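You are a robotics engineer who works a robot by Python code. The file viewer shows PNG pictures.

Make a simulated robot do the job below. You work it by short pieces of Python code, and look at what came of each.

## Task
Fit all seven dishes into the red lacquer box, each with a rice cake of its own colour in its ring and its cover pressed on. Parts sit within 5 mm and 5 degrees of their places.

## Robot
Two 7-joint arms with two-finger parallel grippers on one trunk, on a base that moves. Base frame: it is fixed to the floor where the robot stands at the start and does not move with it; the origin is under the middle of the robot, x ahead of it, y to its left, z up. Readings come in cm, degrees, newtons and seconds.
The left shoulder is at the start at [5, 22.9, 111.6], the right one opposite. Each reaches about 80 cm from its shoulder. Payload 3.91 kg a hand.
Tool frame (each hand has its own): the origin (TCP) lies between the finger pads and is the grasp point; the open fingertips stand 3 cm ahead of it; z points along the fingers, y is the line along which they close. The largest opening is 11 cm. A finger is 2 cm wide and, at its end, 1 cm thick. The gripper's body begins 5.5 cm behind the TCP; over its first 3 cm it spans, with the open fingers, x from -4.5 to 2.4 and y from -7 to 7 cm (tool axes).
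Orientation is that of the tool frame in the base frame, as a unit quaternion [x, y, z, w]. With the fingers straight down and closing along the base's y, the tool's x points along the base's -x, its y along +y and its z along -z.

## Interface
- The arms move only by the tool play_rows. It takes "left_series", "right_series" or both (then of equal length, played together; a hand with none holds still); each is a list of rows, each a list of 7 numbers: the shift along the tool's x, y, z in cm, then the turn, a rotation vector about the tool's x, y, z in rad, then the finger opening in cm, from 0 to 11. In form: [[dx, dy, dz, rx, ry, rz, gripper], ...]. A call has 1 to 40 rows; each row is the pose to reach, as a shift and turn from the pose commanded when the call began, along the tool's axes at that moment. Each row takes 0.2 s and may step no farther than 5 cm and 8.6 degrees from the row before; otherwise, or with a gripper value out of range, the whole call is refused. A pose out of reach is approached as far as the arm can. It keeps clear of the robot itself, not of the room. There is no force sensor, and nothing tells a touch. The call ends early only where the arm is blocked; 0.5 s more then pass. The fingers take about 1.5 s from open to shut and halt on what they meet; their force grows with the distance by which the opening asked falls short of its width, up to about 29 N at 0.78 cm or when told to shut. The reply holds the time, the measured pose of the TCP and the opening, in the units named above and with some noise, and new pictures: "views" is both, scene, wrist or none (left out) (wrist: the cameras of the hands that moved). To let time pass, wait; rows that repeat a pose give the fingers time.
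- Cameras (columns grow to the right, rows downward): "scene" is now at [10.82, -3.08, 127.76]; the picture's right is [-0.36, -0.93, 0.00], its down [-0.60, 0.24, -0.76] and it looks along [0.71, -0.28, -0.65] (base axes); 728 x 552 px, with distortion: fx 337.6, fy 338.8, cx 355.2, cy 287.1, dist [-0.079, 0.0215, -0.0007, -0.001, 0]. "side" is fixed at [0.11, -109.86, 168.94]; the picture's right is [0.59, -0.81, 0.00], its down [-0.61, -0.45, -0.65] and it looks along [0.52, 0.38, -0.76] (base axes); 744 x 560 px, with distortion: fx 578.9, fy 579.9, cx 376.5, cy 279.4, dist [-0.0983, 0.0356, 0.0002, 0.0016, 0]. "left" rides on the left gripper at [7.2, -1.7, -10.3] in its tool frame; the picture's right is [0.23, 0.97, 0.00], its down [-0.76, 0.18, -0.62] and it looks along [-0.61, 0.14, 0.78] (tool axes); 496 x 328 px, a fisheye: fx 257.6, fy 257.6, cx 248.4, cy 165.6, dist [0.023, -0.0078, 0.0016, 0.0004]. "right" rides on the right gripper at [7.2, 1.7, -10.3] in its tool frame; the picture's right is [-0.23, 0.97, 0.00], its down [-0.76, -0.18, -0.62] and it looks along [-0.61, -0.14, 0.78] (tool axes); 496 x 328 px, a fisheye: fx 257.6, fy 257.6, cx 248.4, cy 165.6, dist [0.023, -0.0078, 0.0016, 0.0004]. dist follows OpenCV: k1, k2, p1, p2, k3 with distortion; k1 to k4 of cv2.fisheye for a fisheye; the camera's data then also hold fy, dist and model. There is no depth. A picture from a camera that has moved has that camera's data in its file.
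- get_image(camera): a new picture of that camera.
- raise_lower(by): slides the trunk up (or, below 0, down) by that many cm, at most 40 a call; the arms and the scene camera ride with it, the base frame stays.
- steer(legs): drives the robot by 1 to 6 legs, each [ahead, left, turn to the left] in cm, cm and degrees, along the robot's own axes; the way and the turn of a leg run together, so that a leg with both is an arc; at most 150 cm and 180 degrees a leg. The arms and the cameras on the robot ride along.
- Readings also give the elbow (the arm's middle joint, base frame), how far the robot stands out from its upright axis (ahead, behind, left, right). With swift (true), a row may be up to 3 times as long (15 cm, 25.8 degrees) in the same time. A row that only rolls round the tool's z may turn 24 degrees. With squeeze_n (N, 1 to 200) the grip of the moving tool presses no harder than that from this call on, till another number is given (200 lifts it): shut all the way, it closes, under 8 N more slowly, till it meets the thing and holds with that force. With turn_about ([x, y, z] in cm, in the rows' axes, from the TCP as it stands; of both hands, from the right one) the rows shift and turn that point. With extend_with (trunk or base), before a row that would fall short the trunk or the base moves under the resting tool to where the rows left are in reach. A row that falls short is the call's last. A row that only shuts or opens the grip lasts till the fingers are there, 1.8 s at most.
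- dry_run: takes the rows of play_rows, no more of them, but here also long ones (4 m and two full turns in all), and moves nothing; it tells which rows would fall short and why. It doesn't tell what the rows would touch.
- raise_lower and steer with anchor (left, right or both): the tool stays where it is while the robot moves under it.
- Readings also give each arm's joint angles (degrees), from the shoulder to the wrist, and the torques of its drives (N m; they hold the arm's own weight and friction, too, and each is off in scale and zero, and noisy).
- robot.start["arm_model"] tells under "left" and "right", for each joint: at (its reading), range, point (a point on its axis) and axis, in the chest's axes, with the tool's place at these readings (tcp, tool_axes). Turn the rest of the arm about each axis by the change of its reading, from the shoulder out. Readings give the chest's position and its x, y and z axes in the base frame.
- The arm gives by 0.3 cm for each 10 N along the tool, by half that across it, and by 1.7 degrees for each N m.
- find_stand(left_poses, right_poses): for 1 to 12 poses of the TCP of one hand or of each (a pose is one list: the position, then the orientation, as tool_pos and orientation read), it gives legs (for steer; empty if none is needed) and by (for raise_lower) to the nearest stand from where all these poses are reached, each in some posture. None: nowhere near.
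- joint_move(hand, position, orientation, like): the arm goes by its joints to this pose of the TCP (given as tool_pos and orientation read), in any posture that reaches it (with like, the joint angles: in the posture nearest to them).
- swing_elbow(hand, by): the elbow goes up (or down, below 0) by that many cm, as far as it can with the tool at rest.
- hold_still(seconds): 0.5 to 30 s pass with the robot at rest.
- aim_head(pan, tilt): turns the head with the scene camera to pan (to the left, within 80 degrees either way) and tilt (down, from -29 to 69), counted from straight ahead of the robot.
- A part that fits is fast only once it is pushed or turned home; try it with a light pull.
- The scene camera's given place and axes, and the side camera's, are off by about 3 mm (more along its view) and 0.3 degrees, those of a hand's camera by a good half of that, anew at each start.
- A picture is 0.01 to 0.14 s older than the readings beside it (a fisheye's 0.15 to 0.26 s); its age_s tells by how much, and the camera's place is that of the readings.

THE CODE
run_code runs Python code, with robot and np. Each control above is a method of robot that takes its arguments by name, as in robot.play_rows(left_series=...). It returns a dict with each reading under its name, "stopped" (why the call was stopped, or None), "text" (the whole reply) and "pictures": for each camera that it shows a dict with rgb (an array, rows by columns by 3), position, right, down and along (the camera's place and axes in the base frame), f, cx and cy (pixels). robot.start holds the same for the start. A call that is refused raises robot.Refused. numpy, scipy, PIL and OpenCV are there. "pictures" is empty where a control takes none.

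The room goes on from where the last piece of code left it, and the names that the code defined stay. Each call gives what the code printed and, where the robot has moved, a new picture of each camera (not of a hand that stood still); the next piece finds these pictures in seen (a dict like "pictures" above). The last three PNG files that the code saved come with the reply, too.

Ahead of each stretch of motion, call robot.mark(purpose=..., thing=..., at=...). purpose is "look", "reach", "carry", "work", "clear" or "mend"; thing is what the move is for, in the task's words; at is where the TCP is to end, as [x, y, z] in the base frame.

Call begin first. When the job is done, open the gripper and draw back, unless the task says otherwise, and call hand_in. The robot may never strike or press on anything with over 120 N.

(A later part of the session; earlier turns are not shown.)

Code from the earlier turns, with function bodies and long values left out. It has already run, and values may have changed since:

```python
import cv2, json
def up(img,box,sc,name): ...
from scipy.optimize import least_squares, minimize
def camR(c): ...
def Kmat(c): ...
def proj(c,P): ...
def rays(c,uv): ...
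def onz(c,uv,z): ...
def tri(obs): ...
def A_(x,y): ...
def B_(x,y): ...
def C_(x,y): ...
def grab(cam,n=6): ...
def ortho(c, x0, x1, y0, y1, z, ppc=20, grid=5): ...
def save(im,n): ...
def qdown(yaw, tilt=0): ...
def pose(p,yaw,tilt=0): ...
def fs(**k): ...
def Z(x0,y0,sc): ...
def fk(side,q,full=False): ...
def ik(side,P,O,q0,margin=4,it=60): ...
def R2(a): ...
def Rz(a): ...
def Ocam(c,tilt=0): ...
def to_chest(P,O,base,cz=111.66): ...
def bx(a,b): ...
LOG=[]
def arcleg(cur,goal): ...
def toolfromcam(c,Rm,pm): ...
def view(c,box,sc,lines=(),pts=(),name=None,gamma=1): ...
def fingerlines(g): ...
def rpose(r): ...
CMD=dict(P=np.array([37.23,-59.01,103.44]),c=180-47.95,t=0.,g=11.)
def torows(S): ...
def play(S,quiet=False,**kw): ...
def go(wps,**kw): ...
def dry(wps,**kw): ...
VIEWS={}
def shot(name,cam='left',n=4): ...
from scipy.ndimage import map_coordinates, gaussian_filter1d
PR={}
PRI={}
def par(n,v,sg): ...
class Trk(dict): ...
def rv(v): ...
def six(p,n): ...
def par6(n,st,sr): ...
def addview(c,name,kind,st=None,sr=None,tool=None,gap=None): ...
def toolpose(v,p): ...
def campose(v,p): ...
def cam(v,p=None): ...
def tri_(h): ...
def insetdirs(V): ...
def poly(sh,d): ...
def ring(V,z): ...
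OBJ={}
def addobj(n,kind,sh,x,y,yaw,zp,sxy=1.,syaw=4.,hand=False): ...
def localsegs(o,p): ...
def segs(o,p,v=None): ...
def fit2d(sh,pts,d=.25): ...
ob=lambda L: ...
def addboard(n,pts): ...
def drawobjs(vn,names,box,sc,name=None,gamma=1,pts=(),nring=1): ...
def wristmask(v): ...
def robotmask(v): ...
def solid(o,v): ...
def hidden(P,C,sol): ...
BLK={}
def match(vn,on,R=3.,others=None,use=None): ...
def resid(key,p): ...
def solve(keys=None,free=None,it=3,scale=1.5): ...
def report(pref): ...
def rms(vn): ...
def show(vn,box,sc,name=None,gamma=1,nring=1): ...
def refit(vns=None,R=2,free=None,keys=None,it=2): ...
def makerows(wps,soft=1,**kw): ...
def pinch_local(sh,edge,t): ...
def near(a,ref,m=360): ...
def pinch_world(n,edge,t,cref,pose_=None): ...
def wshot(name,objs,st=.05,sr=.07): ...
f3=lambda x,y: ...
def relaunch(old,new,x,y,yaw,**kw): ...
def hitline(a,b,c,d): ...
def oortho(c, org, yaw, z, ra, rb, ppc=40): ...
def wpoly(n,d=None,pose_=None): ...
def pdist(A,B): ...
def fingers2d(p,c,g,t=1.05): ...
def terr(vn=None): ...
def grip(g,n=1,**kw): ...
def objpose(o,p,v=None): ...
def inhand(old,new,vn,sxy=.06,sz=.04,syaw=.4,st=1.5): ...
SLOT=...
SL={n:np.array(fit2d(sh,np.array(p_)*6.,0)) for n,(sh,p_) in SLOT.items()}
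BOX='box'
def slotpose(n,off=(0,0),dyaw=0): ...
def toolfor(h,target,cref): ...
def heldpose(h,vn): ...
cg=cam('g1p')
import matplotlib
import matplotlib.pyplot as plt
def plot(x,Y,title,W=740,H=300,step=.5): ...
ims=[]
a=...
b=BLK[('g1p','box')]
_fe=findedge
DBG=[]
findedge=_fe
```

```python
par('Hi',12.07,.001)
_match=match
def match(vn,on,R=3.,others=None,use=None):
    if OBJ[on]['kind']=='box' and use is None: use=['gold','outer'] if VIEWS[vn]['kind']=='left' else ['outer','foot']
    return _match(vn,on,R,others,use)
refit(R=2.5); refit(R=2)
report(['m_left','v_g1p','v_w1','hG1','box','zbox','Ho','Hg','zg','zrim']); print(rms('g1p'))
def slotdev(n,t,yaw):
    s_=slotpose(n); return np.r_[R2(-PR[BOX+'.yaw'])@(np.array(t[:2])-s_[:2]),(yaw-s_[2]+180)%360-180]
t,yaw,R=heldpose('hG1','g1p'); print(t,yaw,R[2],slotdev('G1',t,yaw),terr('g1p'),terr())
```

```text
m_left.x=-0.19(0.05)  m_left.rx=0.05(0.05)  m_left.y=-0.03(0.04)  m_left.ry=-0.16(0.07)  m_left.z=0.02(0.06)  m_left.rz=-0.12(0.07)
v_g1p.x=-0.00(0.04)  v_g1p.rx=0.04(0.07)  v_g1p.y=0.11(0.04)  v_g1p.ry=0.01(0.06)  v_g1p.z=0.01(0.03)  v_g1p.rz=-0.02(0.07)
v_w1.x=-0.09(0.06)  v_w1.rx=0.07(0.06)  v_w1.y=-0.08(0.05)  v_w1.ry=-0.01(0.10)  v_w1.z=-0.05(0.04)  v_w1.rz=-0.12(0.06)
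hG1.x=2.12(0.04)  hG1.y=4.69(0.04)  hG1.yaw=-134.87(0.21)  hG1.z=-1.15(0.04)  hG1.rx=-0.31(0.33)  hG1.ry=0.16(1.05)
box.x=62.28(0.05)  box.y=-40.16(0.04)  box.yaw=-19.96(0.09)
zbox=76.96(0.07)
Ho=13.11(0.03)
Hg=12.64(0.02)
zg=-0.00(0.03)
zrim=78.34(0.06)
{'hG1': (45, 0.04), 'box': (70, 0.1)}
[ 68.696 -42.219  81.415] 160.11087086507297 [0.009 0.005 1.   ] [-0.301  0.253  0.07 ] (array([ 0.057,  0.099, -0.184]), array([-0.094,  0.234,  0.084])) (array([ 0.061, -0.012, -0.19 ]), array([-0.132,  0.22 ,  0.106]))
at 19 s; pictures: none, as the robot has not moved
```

```python
ZF=lambda: PR['zbox']-1.8
def fine(h,vn,target,zrim):
    """commanded tool pose that brings the held thing from where view vn shows it to the target"""
    t,yaw,R=heldpose(h,vn); P,O=toolpose(VIEWS[vn],PR); dy=(target[2]-yaw+180)%360-180
    Pn=np.r_[target[:2]-R2(dy)@(t[:2]-P[:2]),P[2]+zrim-t[2]]
    return CMD['P']+(Pn-P),CMD['c']+dy
def look(name,objs,st=.09,sr=.08,Rs=(5,3,2),full=False):
    wshot(name,objs,st,sr)
    fr=lambda n: n.startswith('v_'+name+'.') or any(n.startswith(o+'.') for o in objs)
    for R in Rs:
        for on in objs: match(name,on,R)
        solve([k for k in BLK if k[0]==name or k[1] in objs],fr,2)
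    if full: solve(it=1)
    print(name,rms(name))
PRI.update({k:(0,.09) for k in PRI if k.startswith('v_g1') and k[-2]=='.'}); solve(it=1)
T1,c=fine('hG1','g1p',slotpose('G1',(-.3,0)),ZF()+3.5+1.3); T2,_=fine('hG1','g1p',slotpose('G1',(0,0)),ZF()+3.5+.3); print(T1,T2,c)
robot.mark(purpose='carry',thing='large green dish',at=[T2[0],T2[1],T2[2]-.3])
go([(T1,c,0,0),(T2,c,0,0)],vmax=[.9,.6],ease=1.5,soft=1)
look('g1q',['hG1','box'],full=True)
t,yaw,R=heldpose('hG1','g1q'); print(t,yaw,R[2],slotdev('G1',t,yaw),terr('g1q')); report(['hG1','v_g1q','box'])
show('g1q',(0,0,496,260),3,'a.png');
```

```text
[ 63.422 -42.635  81.359] [ 63.704 -42.737  80.359] 294.8201129823394
t 20.6 P [ 63.7  -42.76  80.23] err [-0.004 -0.023 -0.129] rot [-0.062 -0.097  0.088] gap 0.24 q [80.4, 48.2, -99.5, 97.0, -98.8, 74.3, 33.4] elb 107.48 cz 111.54
g1q {'hG1': (26, 0.06), 'box': (89, 0.31)}
[ 68.854 -42.632  79.029] 159.9126524500572 [0.007 0.005 1.   ] [ 0.011 -0.104 -0.17 ] (array([ 0.002,  0.067, -0.141]), array([-0.112,  0.089,  0.007]))
hG1.x=2.12(0.04)  hG1.y=4.69(0.04)  hG1.yaw=-134.91(0.20)  hG1.z=-1.15(0.04)  hG1.rx=-0.35(0.28)  hG1.ry=0.14(1.04)
v_g1q.x=0.01(0.05)  v_g1q.rx=-0.05(0.08)  v_g1q.y=0.09(0.05)  v_g1q.ry=0.19(0.07)  v_g1q.z=-0.01(0.04)  v_g1q.rz=-0.08(0.07)
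box.x=62.27(0.05)  box.y=-40.14(0.04)  box.yaw=-19.92(0.09)
at 21 s; pictures: scene, left, side, a.png
```

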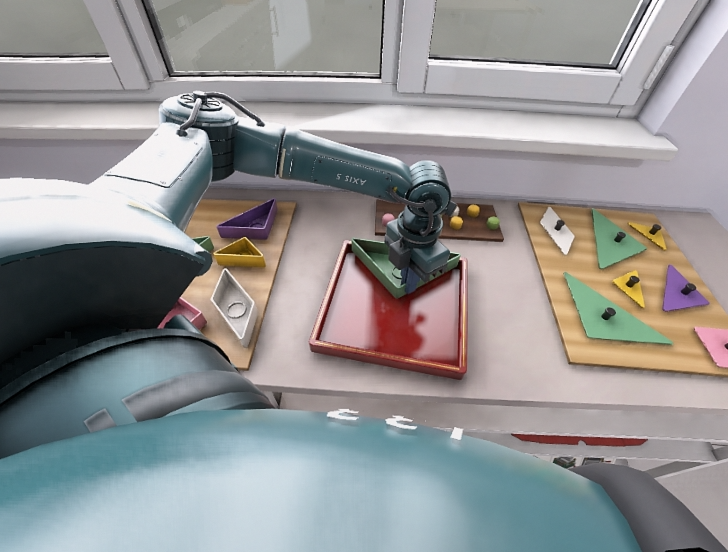

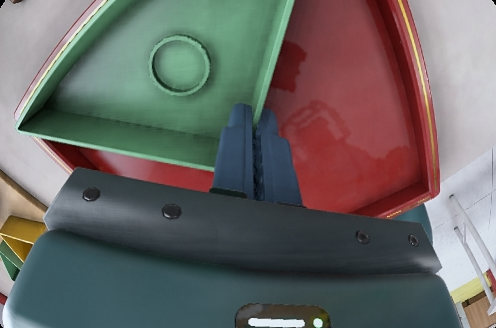

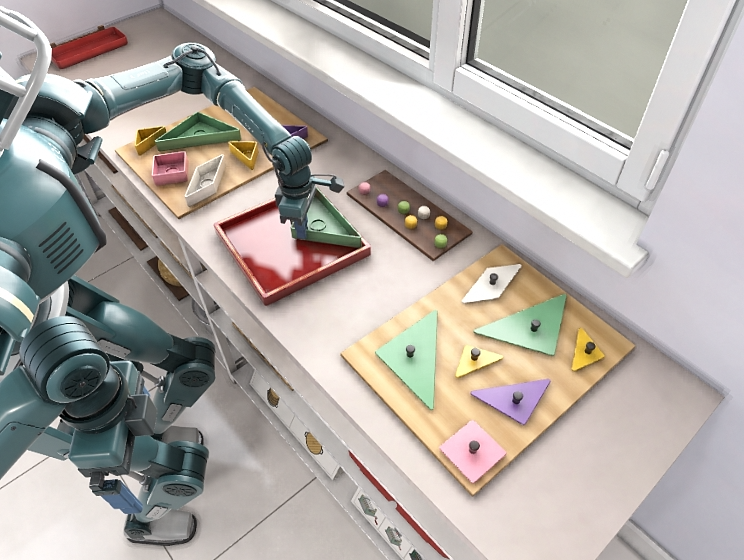

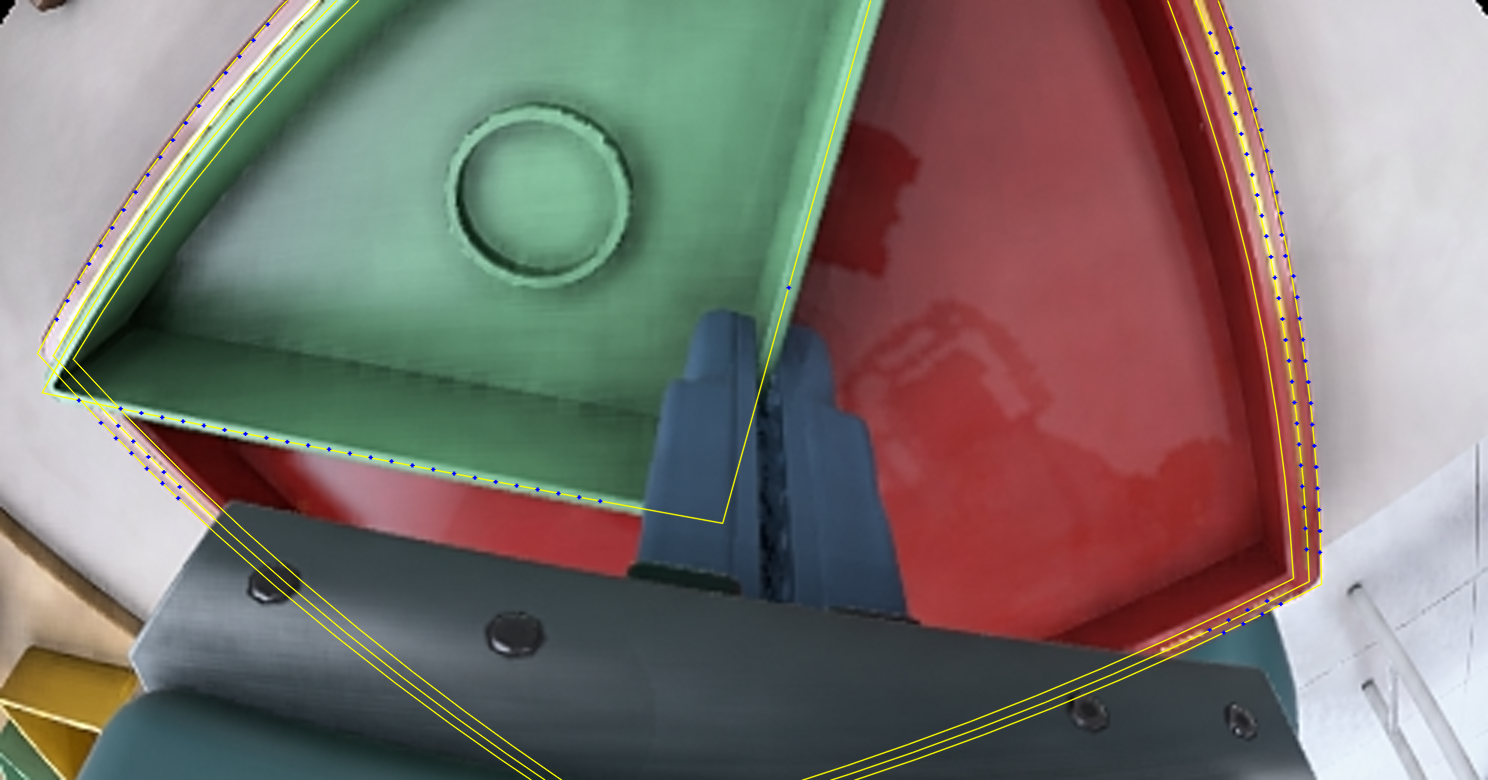

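```python
def peak(x,g,x0,r):
    idx=np.where(np.abs(x-x0)<=r)[0]; i=idx[np.argmax(g[idx])]
    if i<1 or i>len(g)-2 or g[i]<g[i-1] or g[i]<g[i+1]: return None
    a,b,c=g[i-1:i+2]; return x[i]+(x[1]-x[0])*.5*(a-c)/(a-2*b+c-1e-12),g[i]
def findedge(x,prof,typ,w,R):
    dx=x[1]-x[0]
    if typ=='gold':
        L=gaussian_filter1d(prof[:,1]-prof[:,2],.5/dx); f=peak(x,L,0,R)
        if f is None or f[1]<12: return None
        m=np.abs(x-f[0])<w/2+2; ww=np.clip(L[m]-.4*f[1],0,None); return (ww*x[m]).sum()/ww.sum(),f[1]
    if typ=='rim' and w>=2.8:
        G=gaussian_filter1d(prof,.5/dx,axis=0,order=1)/dx; g=np.linalg.norm(G,axis=1); gl=G.mean(1)
        gi=np.where(gl>0,g,.25*g)   # the inner edge goes from dark to bright
        a=np.interp(x-w/2,x,gi); b=np.interp(x+w/2,x,g)
        sc_=np.where(np.abs(x)<=R,np.sqrt(a*b)*np.exp(-.5*(x/(1.5*R))**2),0); i=np.argmax(sc_)
        A=peak(x,gi,x[i]-w/2,.8); B=peak(x,g,x[i]+w/2,.8)
        if A is None or B is None or min(A[1],B[1])<5 or abs(B[0]-A[0]-w)>.25*w+.2: return None
        return (A[0]+B[0])/2,min(A[1],B[1])*1.2
    return _fe(x,prof,typ,w,R)
refit([n for n in VIEWS if VIEWS[n]['kind']=='left'],R=2.5,it=2)
def edgeres(vn,on):
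    b=BLK[(vn,on)]; r=resid((vn,on),PR); print(vn,on,{int(i):(int((b['ids']==i).sum()),round(float(np.median(r[b['ids']==i])),2)) for i in np.unique(b['ids'])})
for vn in('g1p','g1q'):
    edgeres(vn,'box'); edgeres(vn,'hG1')
t,yaw,R=heldpose('hG1','g1q'); print(t,yaw,R[2],slotdev('G1',t,yaw),terr('g1q')); report(['m_left','hG1','v_g1q','v_g1p','box']); print({n:round(float(PR[n]),3) for n in PR if '.' not in n})
show('g1q',(0,0,496,260),3,'a.png');
```

```text
g1p box {0: (3, 0.04), 1: (9, -0.11), 2: (23, 0.01), 8: (3, -0.14), 9: (9, 0.15), 10: (23, 0.31), 11: (15, -0.18)}
g1p hG1 {0: (13, -0.01), 1: (21, -0.11), 2: (26, 0.01)}
g1q box {0: (4, 0.13), 1: (4, -0.2), 2: (26, 0.11), 3: (18, -0.46), 8: (5, 0.15), 9: (4, -0.06), 10: (26, 0.08), 11: (18, 0.47)}
g1q hG1 {0: (13, 0.01), 1: (21, 0.14), 2: (26, 0.02)}
[ 68.876 -42.688  79.105] 159.7812511705252 [-0.002  0.011  1.   ] [ 0.087 -0.112 -0.324] (array([ 0.022,  0.034, -0.098]), array([-0.11 ,  0.086,  0.013]))
m_left.x=-0.15(0.05)  m_left.rx=-0.02(0.04)  m_left.y=-0.03(0.04)  m_left.ry=-0.17(0.07)  m_left.z=0.02(0.05)  m_left.rz=-0.03(0.07)
hG1.x=2.16(0.04)  hG1.y=4.68(0.04)  hG1.yaw=-135.05(0.13)  hG1.z=-1.15(0.04)  hG1.rx=-0.24(0.21)  hG1.ry=-0.50(0.66)
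v_g1q.x=0.03(0.05)  v_g1q.rx=-0.05(0.08)  v_g1q.y=0.06(0.05)  v_g1q.ry=0.18(0.06)  v_g1q.z=0.03(0.04)  v_g1q.rz=-0.07(0.07)
v_g1p.x=0.06(0.05)  v_g1p.rx=0.02(0.07)  v_g1p.y=0.10(0.05)  v_g1p.ry=0.02(0.06)  v_g1p.z=0.08(0.04)  v_g1p.rz=-0.01(0.06)
box.x=62.22(0.05)  box.y=-40.16(0.04)  box.yaw=-19.89(0.08)
{'dL': 0.084, 'cL': 0.143, 'dM': 0.077, 'cM': 0.146, 'dS': 0.077, 'cS': 0.111, 'dQ': 0.082, 'cQ': 0.086, 'dP': 0.07, 'cP': 0.085, 'wall': 0.3, 'dishH': 3.084, 'coverT': 0.3, 'Hg': 12.67, 'zg': -0.002, 'Hi': 12.07, 'Ho': 13.13, 'boxH': 2.736, 'boardT': 0.854, 'zrim': 78.344, 'zcov': 75.592, 'zbox': 76.961, 'zboard': 74.855}
at 21 s; pictures: a.png
```

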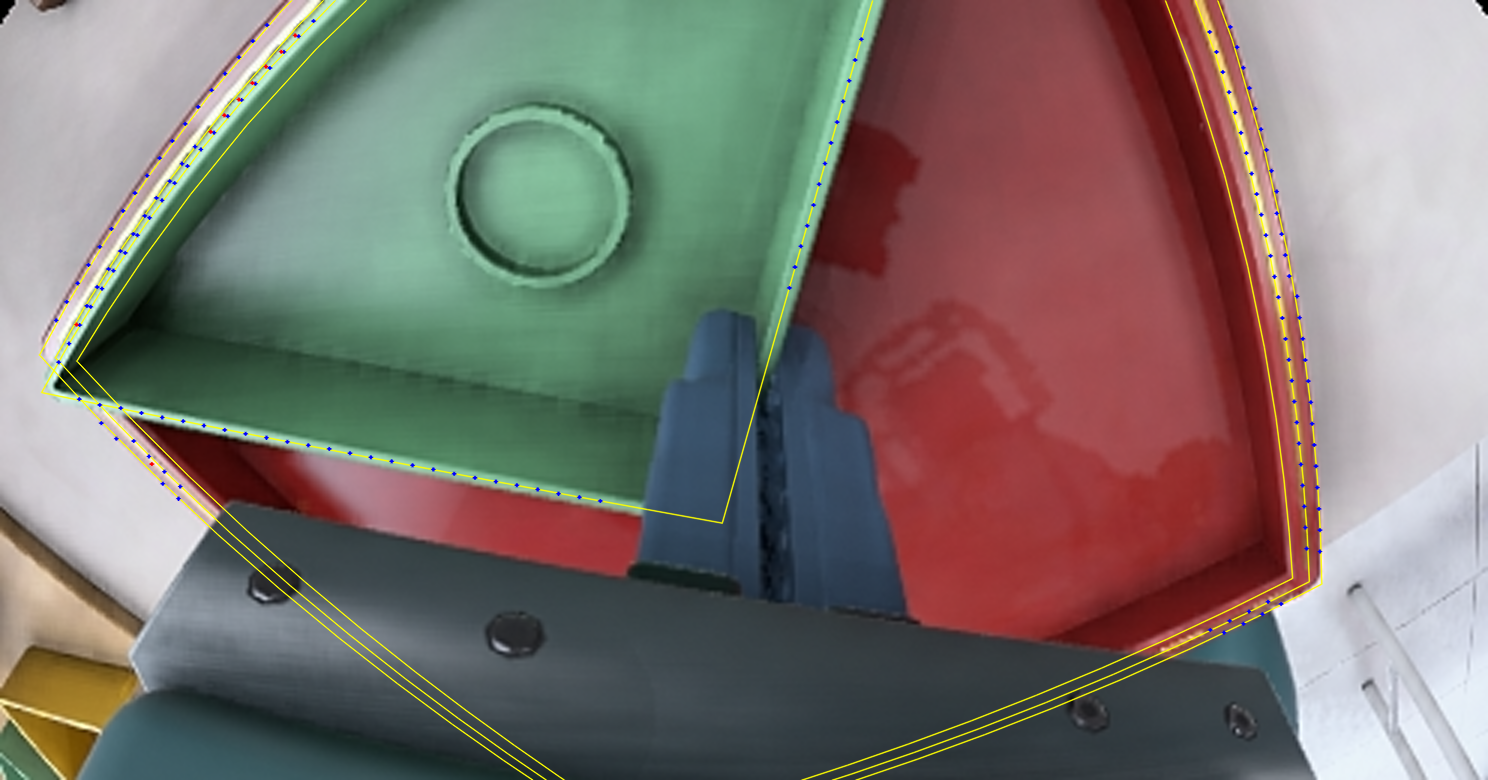

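```python
_fe2=findedge
def findedge(x,prof,typ,w,R):
    if typ=='gold':
        prof=prof.copy(); prof[:,1]=np.minimum(prof[:,0],prof[:,1])
    return _fe2(x,prof,typ,w,R)
for k in('hG1.rx','hG1.ry'): PRI[k]=(PRI[k][0],.3)
refit([n for n in VIEWS if VIEWS[n]['kind']=='left'],R=2.5,it=2); refit(['g1p','g1q'],R=2.5,it=2)
for vn in('g1p','g1q'):
    edgeres(vn,'box'); edgeres(vn,'hG1')
t,yaw,R=heldpose('hG1','g1q'); print(t,yaw,R[2],slotdev('G1',t,yaw),terr('g1q')); report(['m_left','hG1','v_g1q','v_g1p','box'])
T,c=fine('hG1','g1q',slotpose('G1',(0.04,0)),ZF()+3.5-.05); print(T-CMD['P'],c-CMD['c'])
assert np.abs((T-CMD['P'])[:2]).max()<.25
robot.mark(purpose='carry',thing='large green dish',at=[float(x) for x in T])
go([(T,c,0,0)],vmax=.4,ease=1,soft=1)
look('g1r',['hG1','box'],full=True)
t,yaw,R=heldpose('hG1','g1r'); print(t,yaw,R[2],slotdev('G1',t,yaw),terr('g1r')); print(LOG[-2]['left_joint torques'],LOG[-1]['left_joint torques'])
```

```text
g1p box {0: (3, -0.03), 1: (9, -0.06), 2: (23, -0.04), 8: (3, -0.03), 9: (9, 0.29), 10: (23, 0.39)}
g1p hG1 {0: (14, -0.0), 1: (21, -0.12), 2: (26, 0.04)}
g1q box {0: (5, 0.35), 1: (4, -0.21), 2: (26, 0.05), 3: (9, -0.17), 8: (6, -1.51), 9: (4, 0.05), 10: (26, 0.27), 11: (18, 0.01)}
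g1q hG1 {0: (14, 0.01), 1: (21, 0.14), 2: (25, 0.01)}
[ 68.86  -42.675  79.114] 159.83585966392997 [-0.001  0.008  1.   ] [ 0.049 -0.103 -0.211] (array([ 0.015,  0.039, -0.088]), array([-0.111,  0.064,  0.043]))
m_left.x=-0.16(0.05)  m_left.rx=0.00(0.04)  m_left.y=-0.02(0.04)  m_left.ry=-0.16(0.07)  m_left.z=0.01(0.05)  m_left.rz=-0.06(0.07)
hG1.x=2.14(0.04)  hG1.y=4.67(0.04)  hG1.yaw=-135.03(0.12)  hG1.z=-1.15(0.04)  hG1.rx=-0.16(0.17)  hG1.ry=-0.31(0.28)
v_g1q.x=0.02(0.05)  v_g1q.rx=-0.05(0.08)  v_g1q.y=0.06(0.05)  v_g1q.ry=0.16(0.06)  v_g1q.z=0.04(0.04)  v_g1q.rz=-0.05(0.07)
v_g1p.x=0.02(0.06)  v_g1p.rx=0.02(0.07)  v_g1p.y=0.11(0.05)  v_g1p.ry=-0.01(0.07)  v_g1p.z=0.07(0.04)  v_g1p.rz=0.01(0.07)
box.x=62.24(0.05)  box.y=-40.16(0.04)  box.yaw=-19.95(0.08)
[ 0.026  0.081 -0.501] 0.2109989770684706
t 21.4 P [ 63.82 -42.65  79.87] err [0.09  0.007 0.013] rot [-0.158 -0.035 -0.123] gap 0.24 q [79.9, 48.2, -99.6, 96.6, -99.1, 73.8, 33.2] elb 107.42 cz 111.54
g1r {'hG1': (61, 0.12), 'box': (85, 0.07)}
[ 68.988 -42.614  78.699] 159.90622699746294 [-0.003  0.008  1.   ] [ 0.151  0.002 -0.127] (array([ 0.109,  0.017, -0.012]), array([-0.152, -0.034, -0.109]))
[13.59, 1.29, 5.93, 0.49, -0.16, 0.0, 0.04] [12.72, 1.19, 5.9, 0.79, -0.08, 0.08, -0.03]
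at 21 s; pictures: scene, left, side
```

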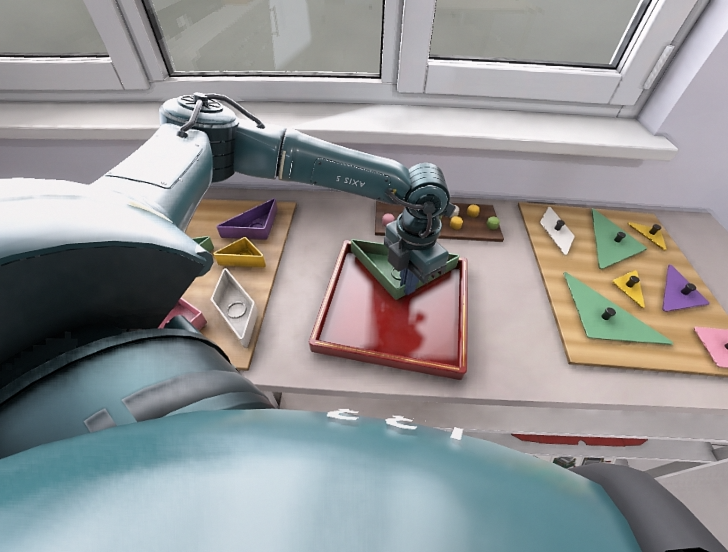

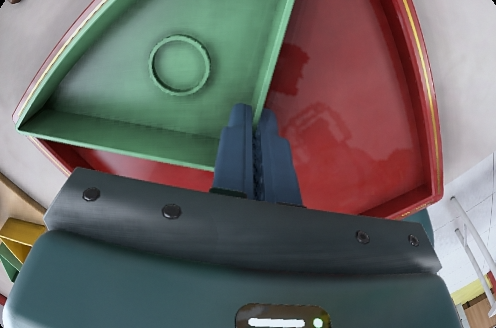

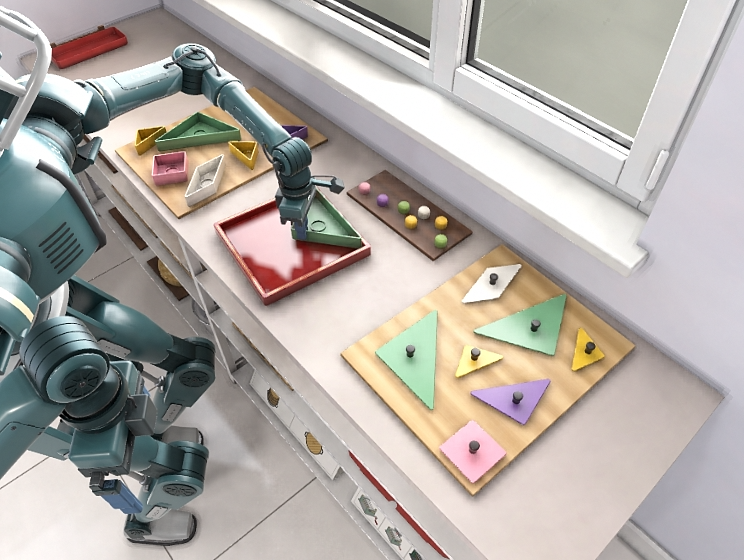

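```python
robot.mark(purpose='clear',thing='large green dish',at=[CMD['P'][0],CMD['P'][1],85.])
grip(1.8,2)
par('zin',78.66,.2)
def placed(h,vn,new,zp='zin'):
    t,yaw,R=heldpose(h,vn); addobj(new,OBJ[h]['kind'],OBJ[h]['sh'],t[0],t[1],yaw,zp,.3,1.)
placed('hG1','g1r','pG1')
look('g1s',['pG1','box'],full=True); report(['pG1','zin','box','v_g1s'])
def devs(names):
    for n in names: print(n,slotdev(n[1:3].rstrip('abcdefgh_') if n[1:3] not in SL else n[1:3],[PR[n+'.x'],PR[n+'.y']],PR[n+'.yaw']))
devs(['pG1'])
p,c=pinch_world('G2',2,-5.0,274); print(p,c)
P0_=CMD['P'].copy()
wps=[(P0_+[0,0,4.5],CMD['c'],0,1.8),([p[0]-2,p[1]-4,87],c,0,2.0),([p[0],p[1],83.3],c,0,2.0)]
print(dry(wps))
p2,c2=np.array([59.2,-36.2]),115
print(dry(wps+[([p2[0],p2[1],86],c2,0,2),([p2[0],p2[1],79.7],c2,0,2)]))
robot.mark(purpose='reach',thing='second large green dish',at=[p[0],p[1],79.4])
go(wps,vmax=[2.5,4.2,2.5],soft=1)
look('g2h',['G2','Q','Y2','Y1','P','M','bD'],full=True); report(['G2','m_left','v_g2h'])
show('g2h',(0,0,496,260),3,'a.png');
```

```text
t 22.2 P [ 63.82 -42.65  79.87] err [0.09  0.007 0.013] rot [-0.158 -0.035 -0.123] gap 1.86 q [79.9, 48.2, -99.6, 96.6, -99.1, 73.8, 33.2] elb 107.27 cz 111.54
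g1s {'pG1': (55, 0.09), 'box': (90, 0.13)}
pG1.x=69.01(0.04)  pG1.y=-42.61(0.05)  pG1.yaw=159.73(0.15)
zin=78.62(0.06)
box.x=62.23(0.04)  box.y=-40.17(0.04)  box.yaw=-19.97(0.08)
v_g1s.x=0.05(0.04)  v_g1s.rx=-0.02(0.08)  v_g1s.y=0.03(0.04)  v_g1s.ry=0.04(0.06)  v_g1s.z=-0.03(0.03)  v_g1s.rz=-0.00(0.07)
pG1 [ 0.177  0.022 -0.301]
[82.228  7.482] 273.3702506258859
every row is in reach
left hand would fall short: row 37, 38, 39 (row 37: joint 6, 7 at its end (1 is at the shoulder); short by 0.2 cm and 26.0 degrees; another posture of the arm reaches the last pose; with extend_with the robot looks for a place from which the rows are in reach)
t 26.5 P [82.35  7.4  83.17] err [ 0.122 -0.082 -0.13 ] rot [-0.083  0.079  0.032] gap 1.93 q [84.6, 103.5, -105.3, 70.7, -81.6, 71.2, -73.0] elb 111.63 cz 111.55
g2h {'G2': (59, 0.06), 'Q': (25, 0.1), 'P': (2, 0.06), 'bD': (42, 0.08)}
G2.x=77.51(0.05)  G2.y=7.51(0.04)  G2.yaw=48.23(0.11)
m_left.x=-0.15(0.04)  m_left.rx=-0.02(0.04)  m_left.y=-0.03(0.04)  m_left.ry=-0.17(0.07)  m_left.z=0.01(0.05)  m_left.rz=-0.07(0.06)
v_g2h.x=-0.04(0.05)  v_g2h.rx=-0.03(0.07)  v_g2h.y=-0.13(0.05)  v_g2h.ry=0.01(0.05)  v_g2h.z=-0.00(0.04)  v_g2h.rz=0.05(0.06)
at 26 s; pictures: scene, left, side, a.png
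```

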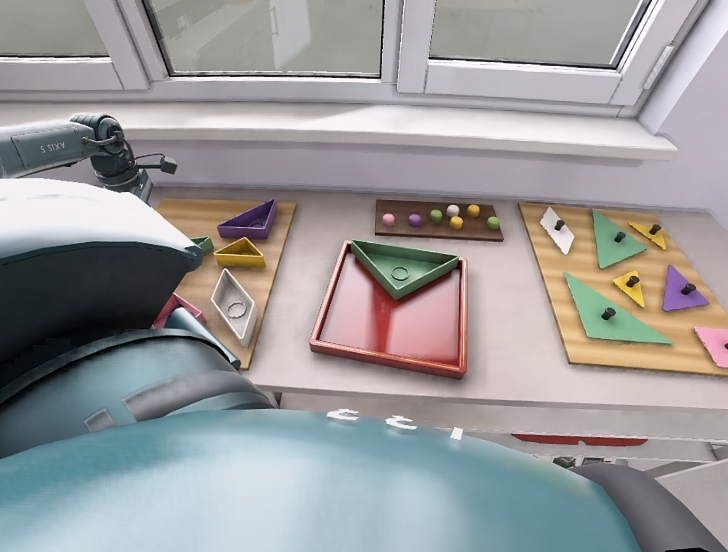

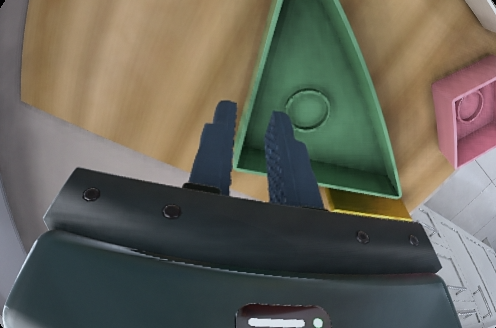

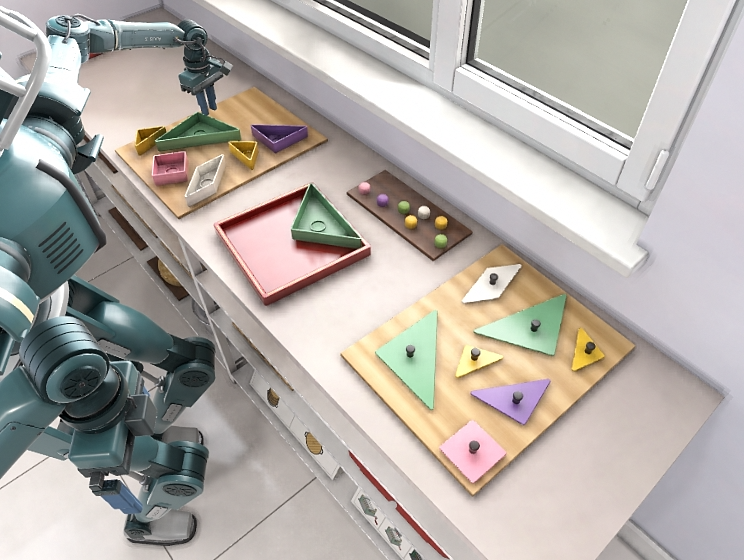

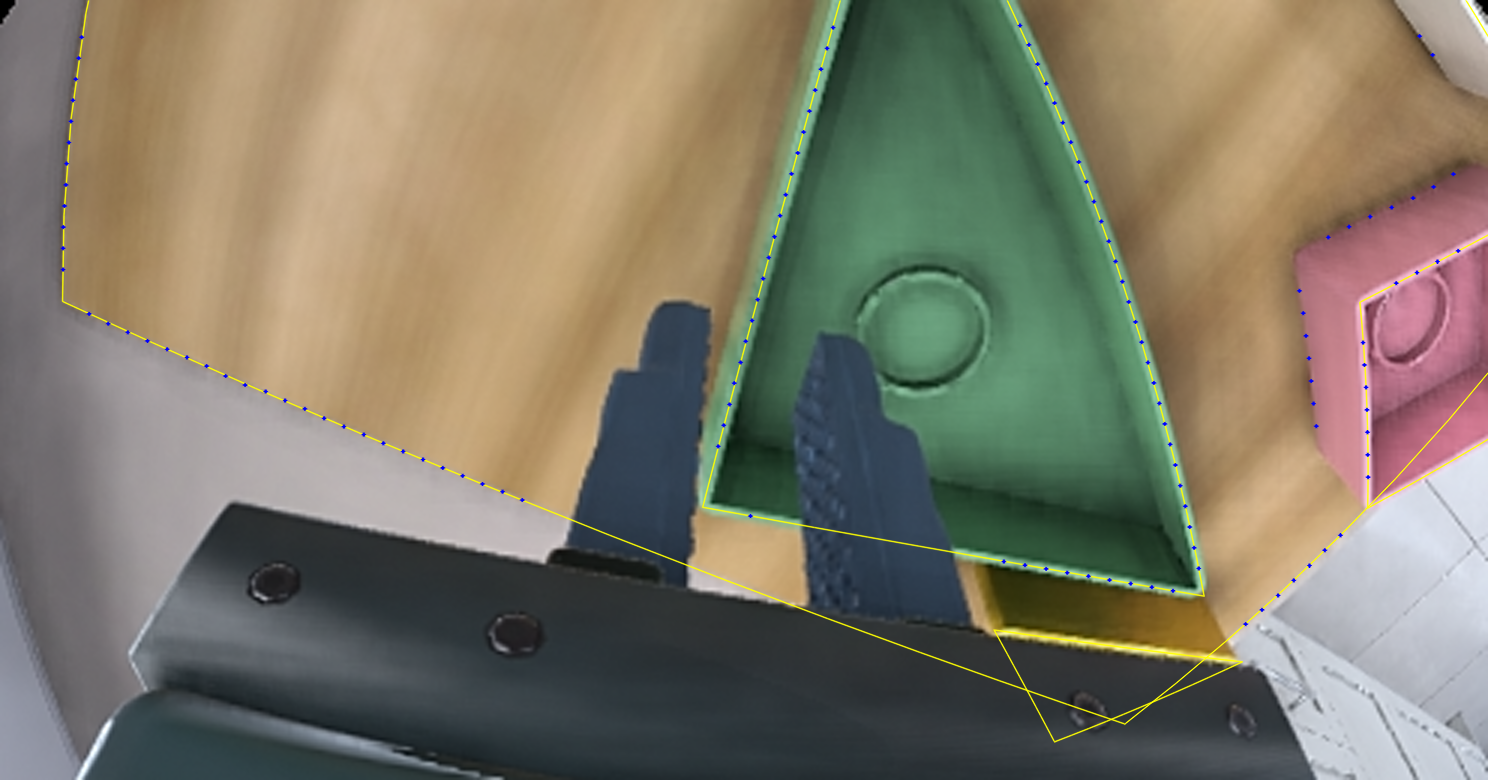

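```python
p2,c2=pinch_world('G2',2,-5.0,115,slotpose('G2')); print(p2,c2)
print(dry([(CMD['P']+[0,0,2.5],CMD['c'],0,2),([p2[0],p2[1],86],c2,0,2),([p2[0],p2[1],79.7],c2,0,2)]))
```

```text
[ 60.232 -35.331] 115.02392704500511
every row is in reach
at 26 s; pictures: scene, side
```

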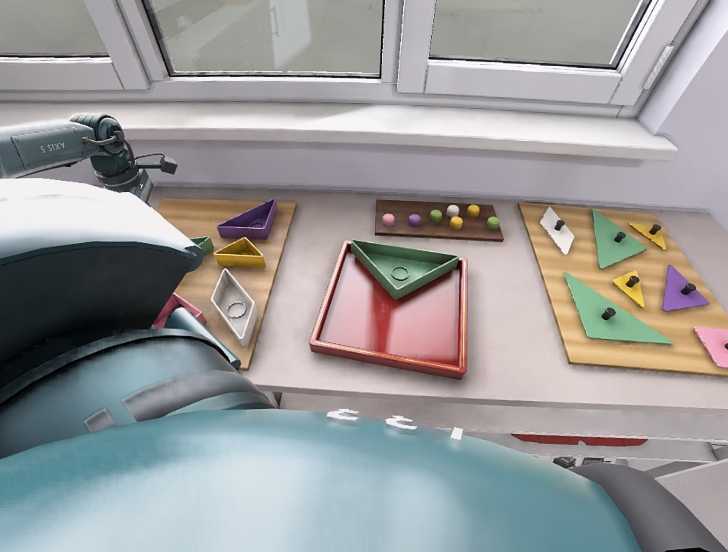

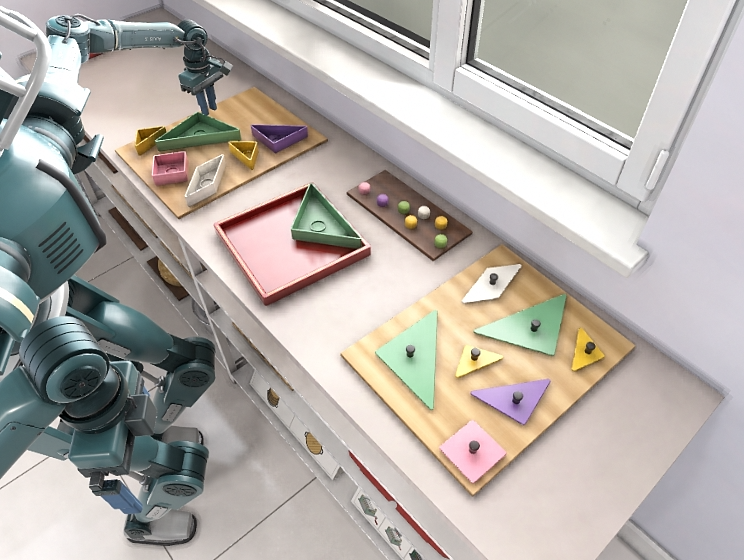

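```python
def pick(n,edge,t,hv,ztip,others,thing,g=1.8):
    e,er=terr(hv); p,c=pinch_world(n,edge,t,CMD['c']); T=np.r_[p,ztip+3]-e*[1,1,.5]; c-=er[2]
    for o in others:
        if OBJ[o]['kind']=='dish':
            cl=min(pdist(F,wpoly(o)) for F in fingers2d(p,c,g)); assert cl>.25,(o,cl)
    assert np.linalg.norm((T-CMD['P'])[:2])<.8,('moved',T-CMD['P'])
    robot.mark(purpose='reach',thing=thing,at=[p[0],p[1],ztip+3])
    go([([T[0],T[1],CMD['P'][2]-1.2],c,0,g),(T,c,0,g)],vmax=[1.4,1.4],ease=1.5,soft=0)
    r=grip(0,2); assert .12<r['left_finger_gap']<.45
    relaunch(n,n+'c',PR[n+'.x'],PR[n+'.y'],PR[n+'.yaw'])
    look(hv[:-1]+'g',[n+'c']+others); report([n,n+'c'])
    inhand(n+'c','h'+n,hv[:-1]+'g',st=.35); report(['h'+n])
def carry(n,off,zbot,cref,thing,lift=6.5,via=()):
    h='h'+n; p,c=toolfor(h,slotpose(n,off),cref); z=zbot+3.5-PR[h+'.z']; P0_=CMD['P'].copy()
    d=P0_[:2]-p; d/=np.linalg.norm(d); zt=max(P0_[2]+lift,z+1.2)
    wps=[(np.r_[P0_[:2],zt],CMD['c'],0,0)]+list(via)+[(np.r_[p+2*d,zt],c,0,0),(np.r_[p,z],c,0,0)]
    t=dry(wps); assert t.startswith('every'),t
    robot.mark(purpose='carry',thing=thing,at=[p[0],p[1],PR['zin']-PR[h+'.z']])
    go(wps,vmax=[2.4]+[3.8]*(len(via)+1)+[1.5],soft=1)
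def state(n,vn):
    t,yaw,R=heldpose('h'+n,vn); print('held',t,'dev',slotdev(n,t,yaw),'above seat %.2f'%(t[2]-PR['zin']),'tilt',np.degrees(R[:2,2]),'toolerr',*terr(vn))
pick('G2',2,-5.0,'g2h',76.4,['Q','Y2','bD'],'second large green dish')
carry('G2',(-.35,-.15),79.2,115,'second large green dish')
look('g2p',['hG2','pG1','box'],full=True); state('G2','g2p'); report(['hG2','v_g2p','m_left','box','pG1']); devs(['pG1'])
show('g2p',(0,0,496,260),3,'a.png');
```

```text
t 27.7 P [82.22  7.61 79.32] err [ 0.047 -0.119 -0.146] rot [-0.083  0.079  0.254] gap 1.83 q [83.1, 100.7, -112.8, 68.0, -76.7, 63.4, -74.8] elb 111.08 cz 111.56
t 28.7 P [82.15  7.61 79.23] err [-0.023 -0.119 -0.236] rot [-0.083  0.079 -0.149] gap 0.26 q [83.1, 100.6, -112.7, 67.8, -76.6, 63.4, -75.1] elb 111.08 cz 111.55
g2g {'G2c': (44, 0.05), 'Q': (17, 0.11), 'bD': (20, 0.13)}
G2.x=77.51(0.05)  G2.y=7.51(0.04)  G2.yaw=48.23(0.11)
G2c.x=77.44(0.06)  G2c.y=7.53(0.04)  G2c.yaw=48.09(0.15)
hG2.x=-0.17(nan)  hG2.y=-4.81(nan)  hG2.yaw=135.02(nan)  hG2.z=-0.96(nan)  hG2.rx=-0.00(nan)  hG2.ry=0.06(nan)
t 34.7 P [ 60.09 -35.64  83.64] err [ 0.261 -0.182 -0.02 ] rot [ 0.097 -0.062  0.003] gap 0.26 q [82.6, 61.8, -98.9, 117.3, -100.4, 78.1, -140.2] elb 109.06 cz 111.54
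g2p {'hG2': (35, 0.11), 'box': (55, 0.12)}
held [ 64.447 -33.735  82.695] dev [-0.131 -0.23  -0.231] above seat 4.09 tilt [-0.009 -0.077] toolerr [ 0.196 -0.162 -0.009] [ 0.098 -0.056  0.005]
hG2.x=-0.16(0.04)  hG2.y=-4.80(0.03)  hG2.yaw=134.81(0.16)  hG2.z=-0.96(0.04)  hG2.rx=0.05(0.32)  hG2.ry=-0.00(0.34)
v_g2p.x=-0.07(0.06)  v_g2p.rx=0.00(0.08)  v_g2p.y=0.02(0.07)  v_g2p.ry=0.01(0.08)  v_g2p.z=0.01(0.07)  v_g2p.rz=0.00(0.07)
m_left.x=-0.15(0.04)  m_left.rx=-0.01(0.04)  m_left.y=-0.05(0.03)  m_left.ry=-0.17(0.06)  m_left.z=0.01(0.04)  m_left.rz=-0.10(0.06)
box.x=62.25(0.03)  box.y=-40.17(0.04)  box.yaw=-19.95(0.07)
pG1.x=69.04(0.04)  pG1.y=-42.61(0.05)  pG1.yaw=159.76(0.15)
pG1 [ 0.181  0.023 -0.296]
at 35 s; pictures: scene, left, side, a.png
```

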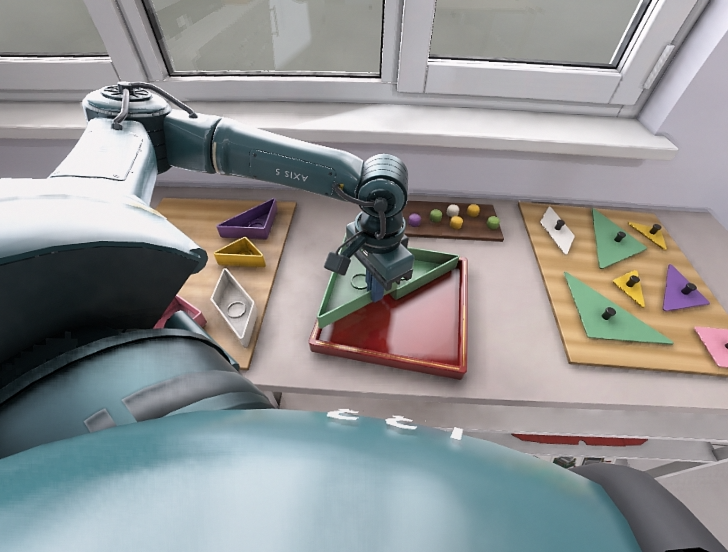

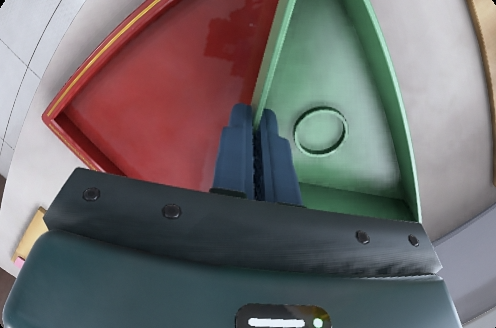

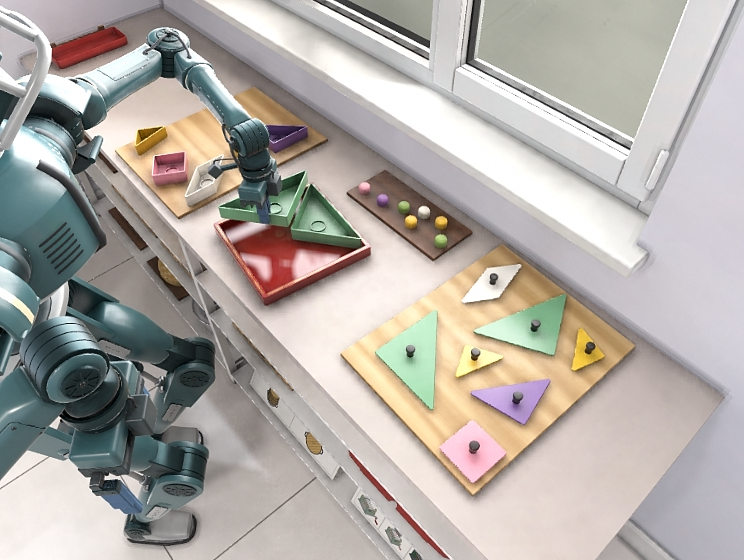

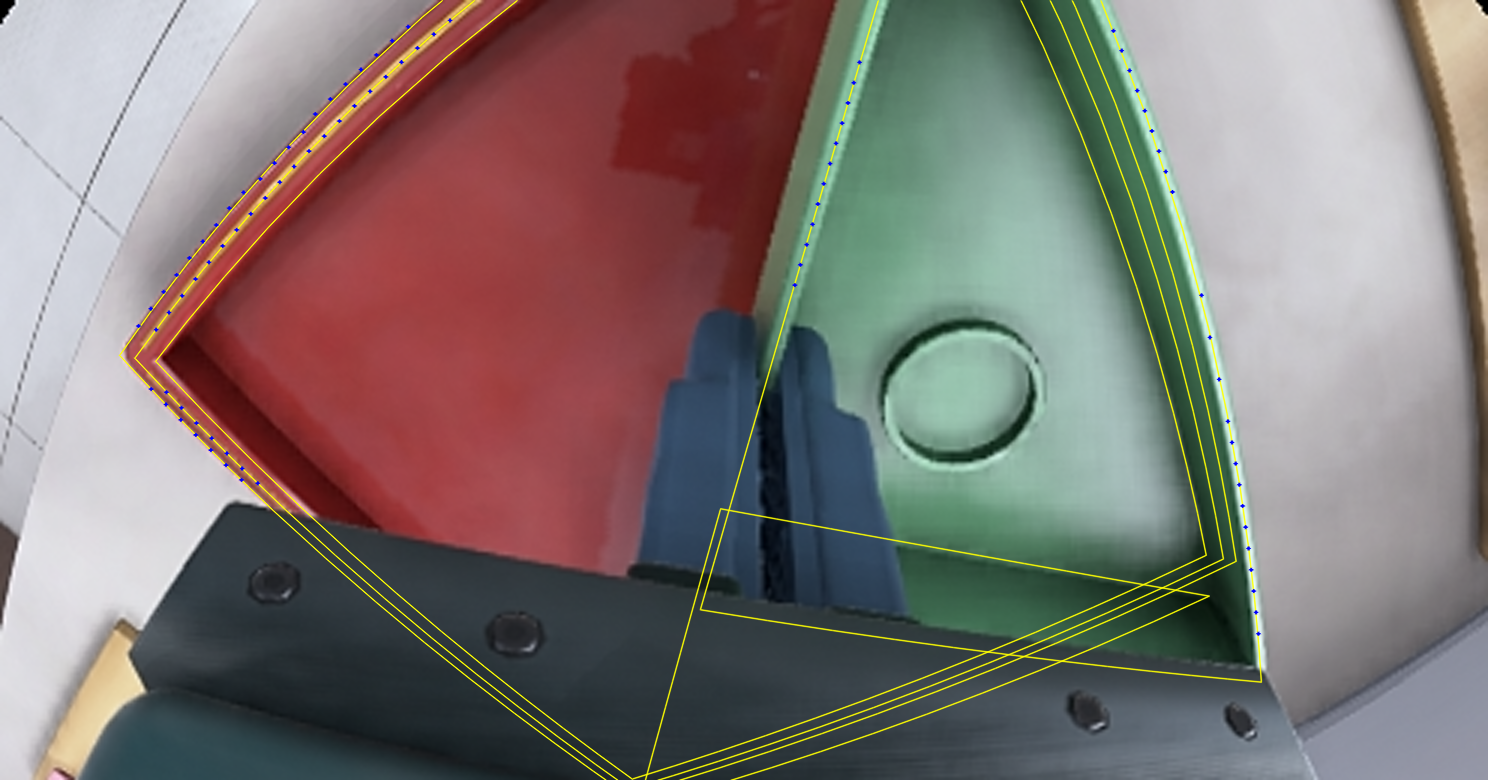

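```python
from scipy.optimize import linprog
def rpoly(sh,pose_,r=.3):
    """outline with rounded corners, box frame"""
    V=poly(sh,PR['d'+sh]+r); out=[]
    for i in range(len(V)):
        e0=V[i]-V[i-1]; e1=V[(i+1)%len(V)]-V[i]; a0=np.arctan2(-e0[0],e0[1]); a1=a0+(np.arctan2(-e1[0],e1[1])-a0)%(2*np.pi)
        out+=[V[i]+r*np.array([np.cos(a),np.sin(a)]) for a in np.linspace(a0,a1,4)]
    return np.array(out)@R2(pose_[2]).T+pose_[:2]
NRM=np.array([[np.cos(a),np.sin(a)] for a in np.radians(np.arange(0,360,45))])
PAIRS=[('G1','G2'),('G1','Y2'),('G1','P'),('G2','Y1'),('G2','Q'),('Y1','Q'),('Q','Y2'),('Q','M'),('Y2','P'),('P','M')]
def pnormal(a,b):
    A=rpoly(SLOT[a][0],SL[a]); B=rpoly(SLOT[b][0],SL[b]); return NRM[np.argmax((B@NRM.T).min(0)-(A@NRM.T).max(0))]
def gaps(dev):
    out={}
    for a,b in PAIRS:
        if a in dev and b in dev: out[a+'-'+b]=round(float(pdist(rpoly(SLOT[a][0],SL[a]+dev[a]),rpoly(SLOT[b][0],SL[b]+dev[b]))),2)
    for a in dev: out[a+'|']=round(float(12.09-np.abs(rpoly(SLOT[a][0],SL[a]+dev[a])).max()),2)
    return out
def layout(fixed,wallgap=.08):
    fr=[n for n in SL if n not in fixed]; ix={n:2*i for i,n in enumerate(fr)}; N=2*len(fr)
    PP={n:rpoly(SLOT[n][0],SL[n]+fixed.get(n,0)) for n in SL}
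    def f(x):
        d={n:(x[ix[n]:ix[n]+2] if n in ix else np.zeros(2)) for n in SL}; c=0
        for a,b in PAIRS:
            if a in ix or b in ix:
                n=PN[a,b]; g=((PP[b]+d[b])@n).min()-((PP[a]+d[a])@n).max(); c+=np.exp(-g/.07)*(2 if 'M' in(a,b) or 'P' in (a,b) else 1)
        for a in fr:
            for n in NRM[::2]: c+=np.exp(-(12.09-((PP[a]+d[a])@n).max()+.2-wallgap)/.07)
        return np.log(c)+.3*(x**2).sum()
    x=minimize(f,np.zeros(N)).x; return {n:x[ix[n]:ix[n]+2] for n in fr}
PN={p_:pnormal(*p_) for p_ in PAIRS}
INBOX={'G1':'pG1'}
def indev(): return {n:slotdev(n,[PR[o+'.x'],PR[o+'.y']],PR[o+'.yaw']) for n,o in INBOX.items()}
TG=layout(indev()); print(TG); print(gaps({**indev(),**{n:np.r_[v,0] for n,v in TG.items()}}))
def lower(n,vn,off1,thing,above=.35,keep=.5):
    h='h'+n; e,er=terr(vn)
    t,yaw,R=heldpose(h,vn)
    T0,c=fine(h,vn,slotpose(n,TG[n]+off1),t[2]-.3); T1,_=fine(h,vn,slotpose(n,TG[n]+off1),PR['zin']+1.3); T2,_=fine(h,vn,slotpose(n,TG[n]+.25*np.array(off1)),PR['zin']+above)
    k=e*(1-keep); c+=er[2]*(1-keep)
    robot.mark(purpose='carry',thing=thing,at=[T2[0],T2[1],T2[2]-above])
    go([(T0+k,c,0,0),(T1+k,c,0,0),(T2+k,c,0,0)],vmax=[.5,1.0,.7],ease=1.5,soft=1)
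lower('G2','g2p',np.array([-.25,-.12]),'second large green dish')
look('g2q',['hG2','pG1','box'],full=True); state('G2','g2q'); report(['hG2','v_g2q']); devs(['pG1'])
show('g2q',(0,0,496,260),3,'a.png');
```

```text
{'G2': array([0.143, 0.098]), 'M': array([-0.081, -0.081]), 'Y1': array([-0.068,  0.18 ]), 'Y2': array([0.001, 0.027]), 'Q': array([-0.027,  0.104]), 'P': array([ 0.057, -0.075])}
{'G1-G2': 0.22, 'G1-Y2': 0.27, 'G1-P': 0.25, 'G2-Y1': 0.25, 'G2-Q': 0.27, 'Y1-Q': 0.23, 'Q-Y2': 0.22, 'Q-M': 0.32, 'Y2-P': 0.25, 'P-M': 0.25, 'G1|': -0.07, 'G2|': 0.07, 'M|': 0.08, 'Y1|': 0.1, 'Y2|': 6.19, 'Q|': 0.3, 'P|': 0.08}
t 36.6 P [ 60.34 -35.5   79.77] err [ 0.105 -0.151 -0.14 ] rot [ 0.097 -0.061 -0.231] gap 0.26 q [78.2, 60.5, -100.8, 114.5, -104.6, 73.6, -140.4] elb 107.77 cz 111.54
g2q {'hG2': (42, 0.11), 'box': (87, 0.09)}
held [ 64.602 -33.562  78.896] dev [-0.069 -0.012 -0.171] above seat 0.31 tilt [-0.029 -0.082] toolerr [-0.041 -0.103 -0.062] [ 0.092 -0.046 -0.243]
hG2.x=-0.15(0.04)  hG2.y=-4.79(0.03)  hG2.yaw=134.90(0.15)  hG2.z=-0.96(0.04)  hG2.rx=0.02(0.31)  hG2.ry=0.00(0.34)
v_g2q.x=-0.15(0.04)  v_g2q.rx=-0.01(0.08)  v_g2q.y=0.05(0.05)  v_g2q.ry=0.02(0.08)  v_g2q.z=0.08(0.04)  v_g2q.rz=-0.01(0.07)
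pG1 [ 0.181  0.022 -0.301]
at 37 s; pictures: scene, left, side, a.png
```

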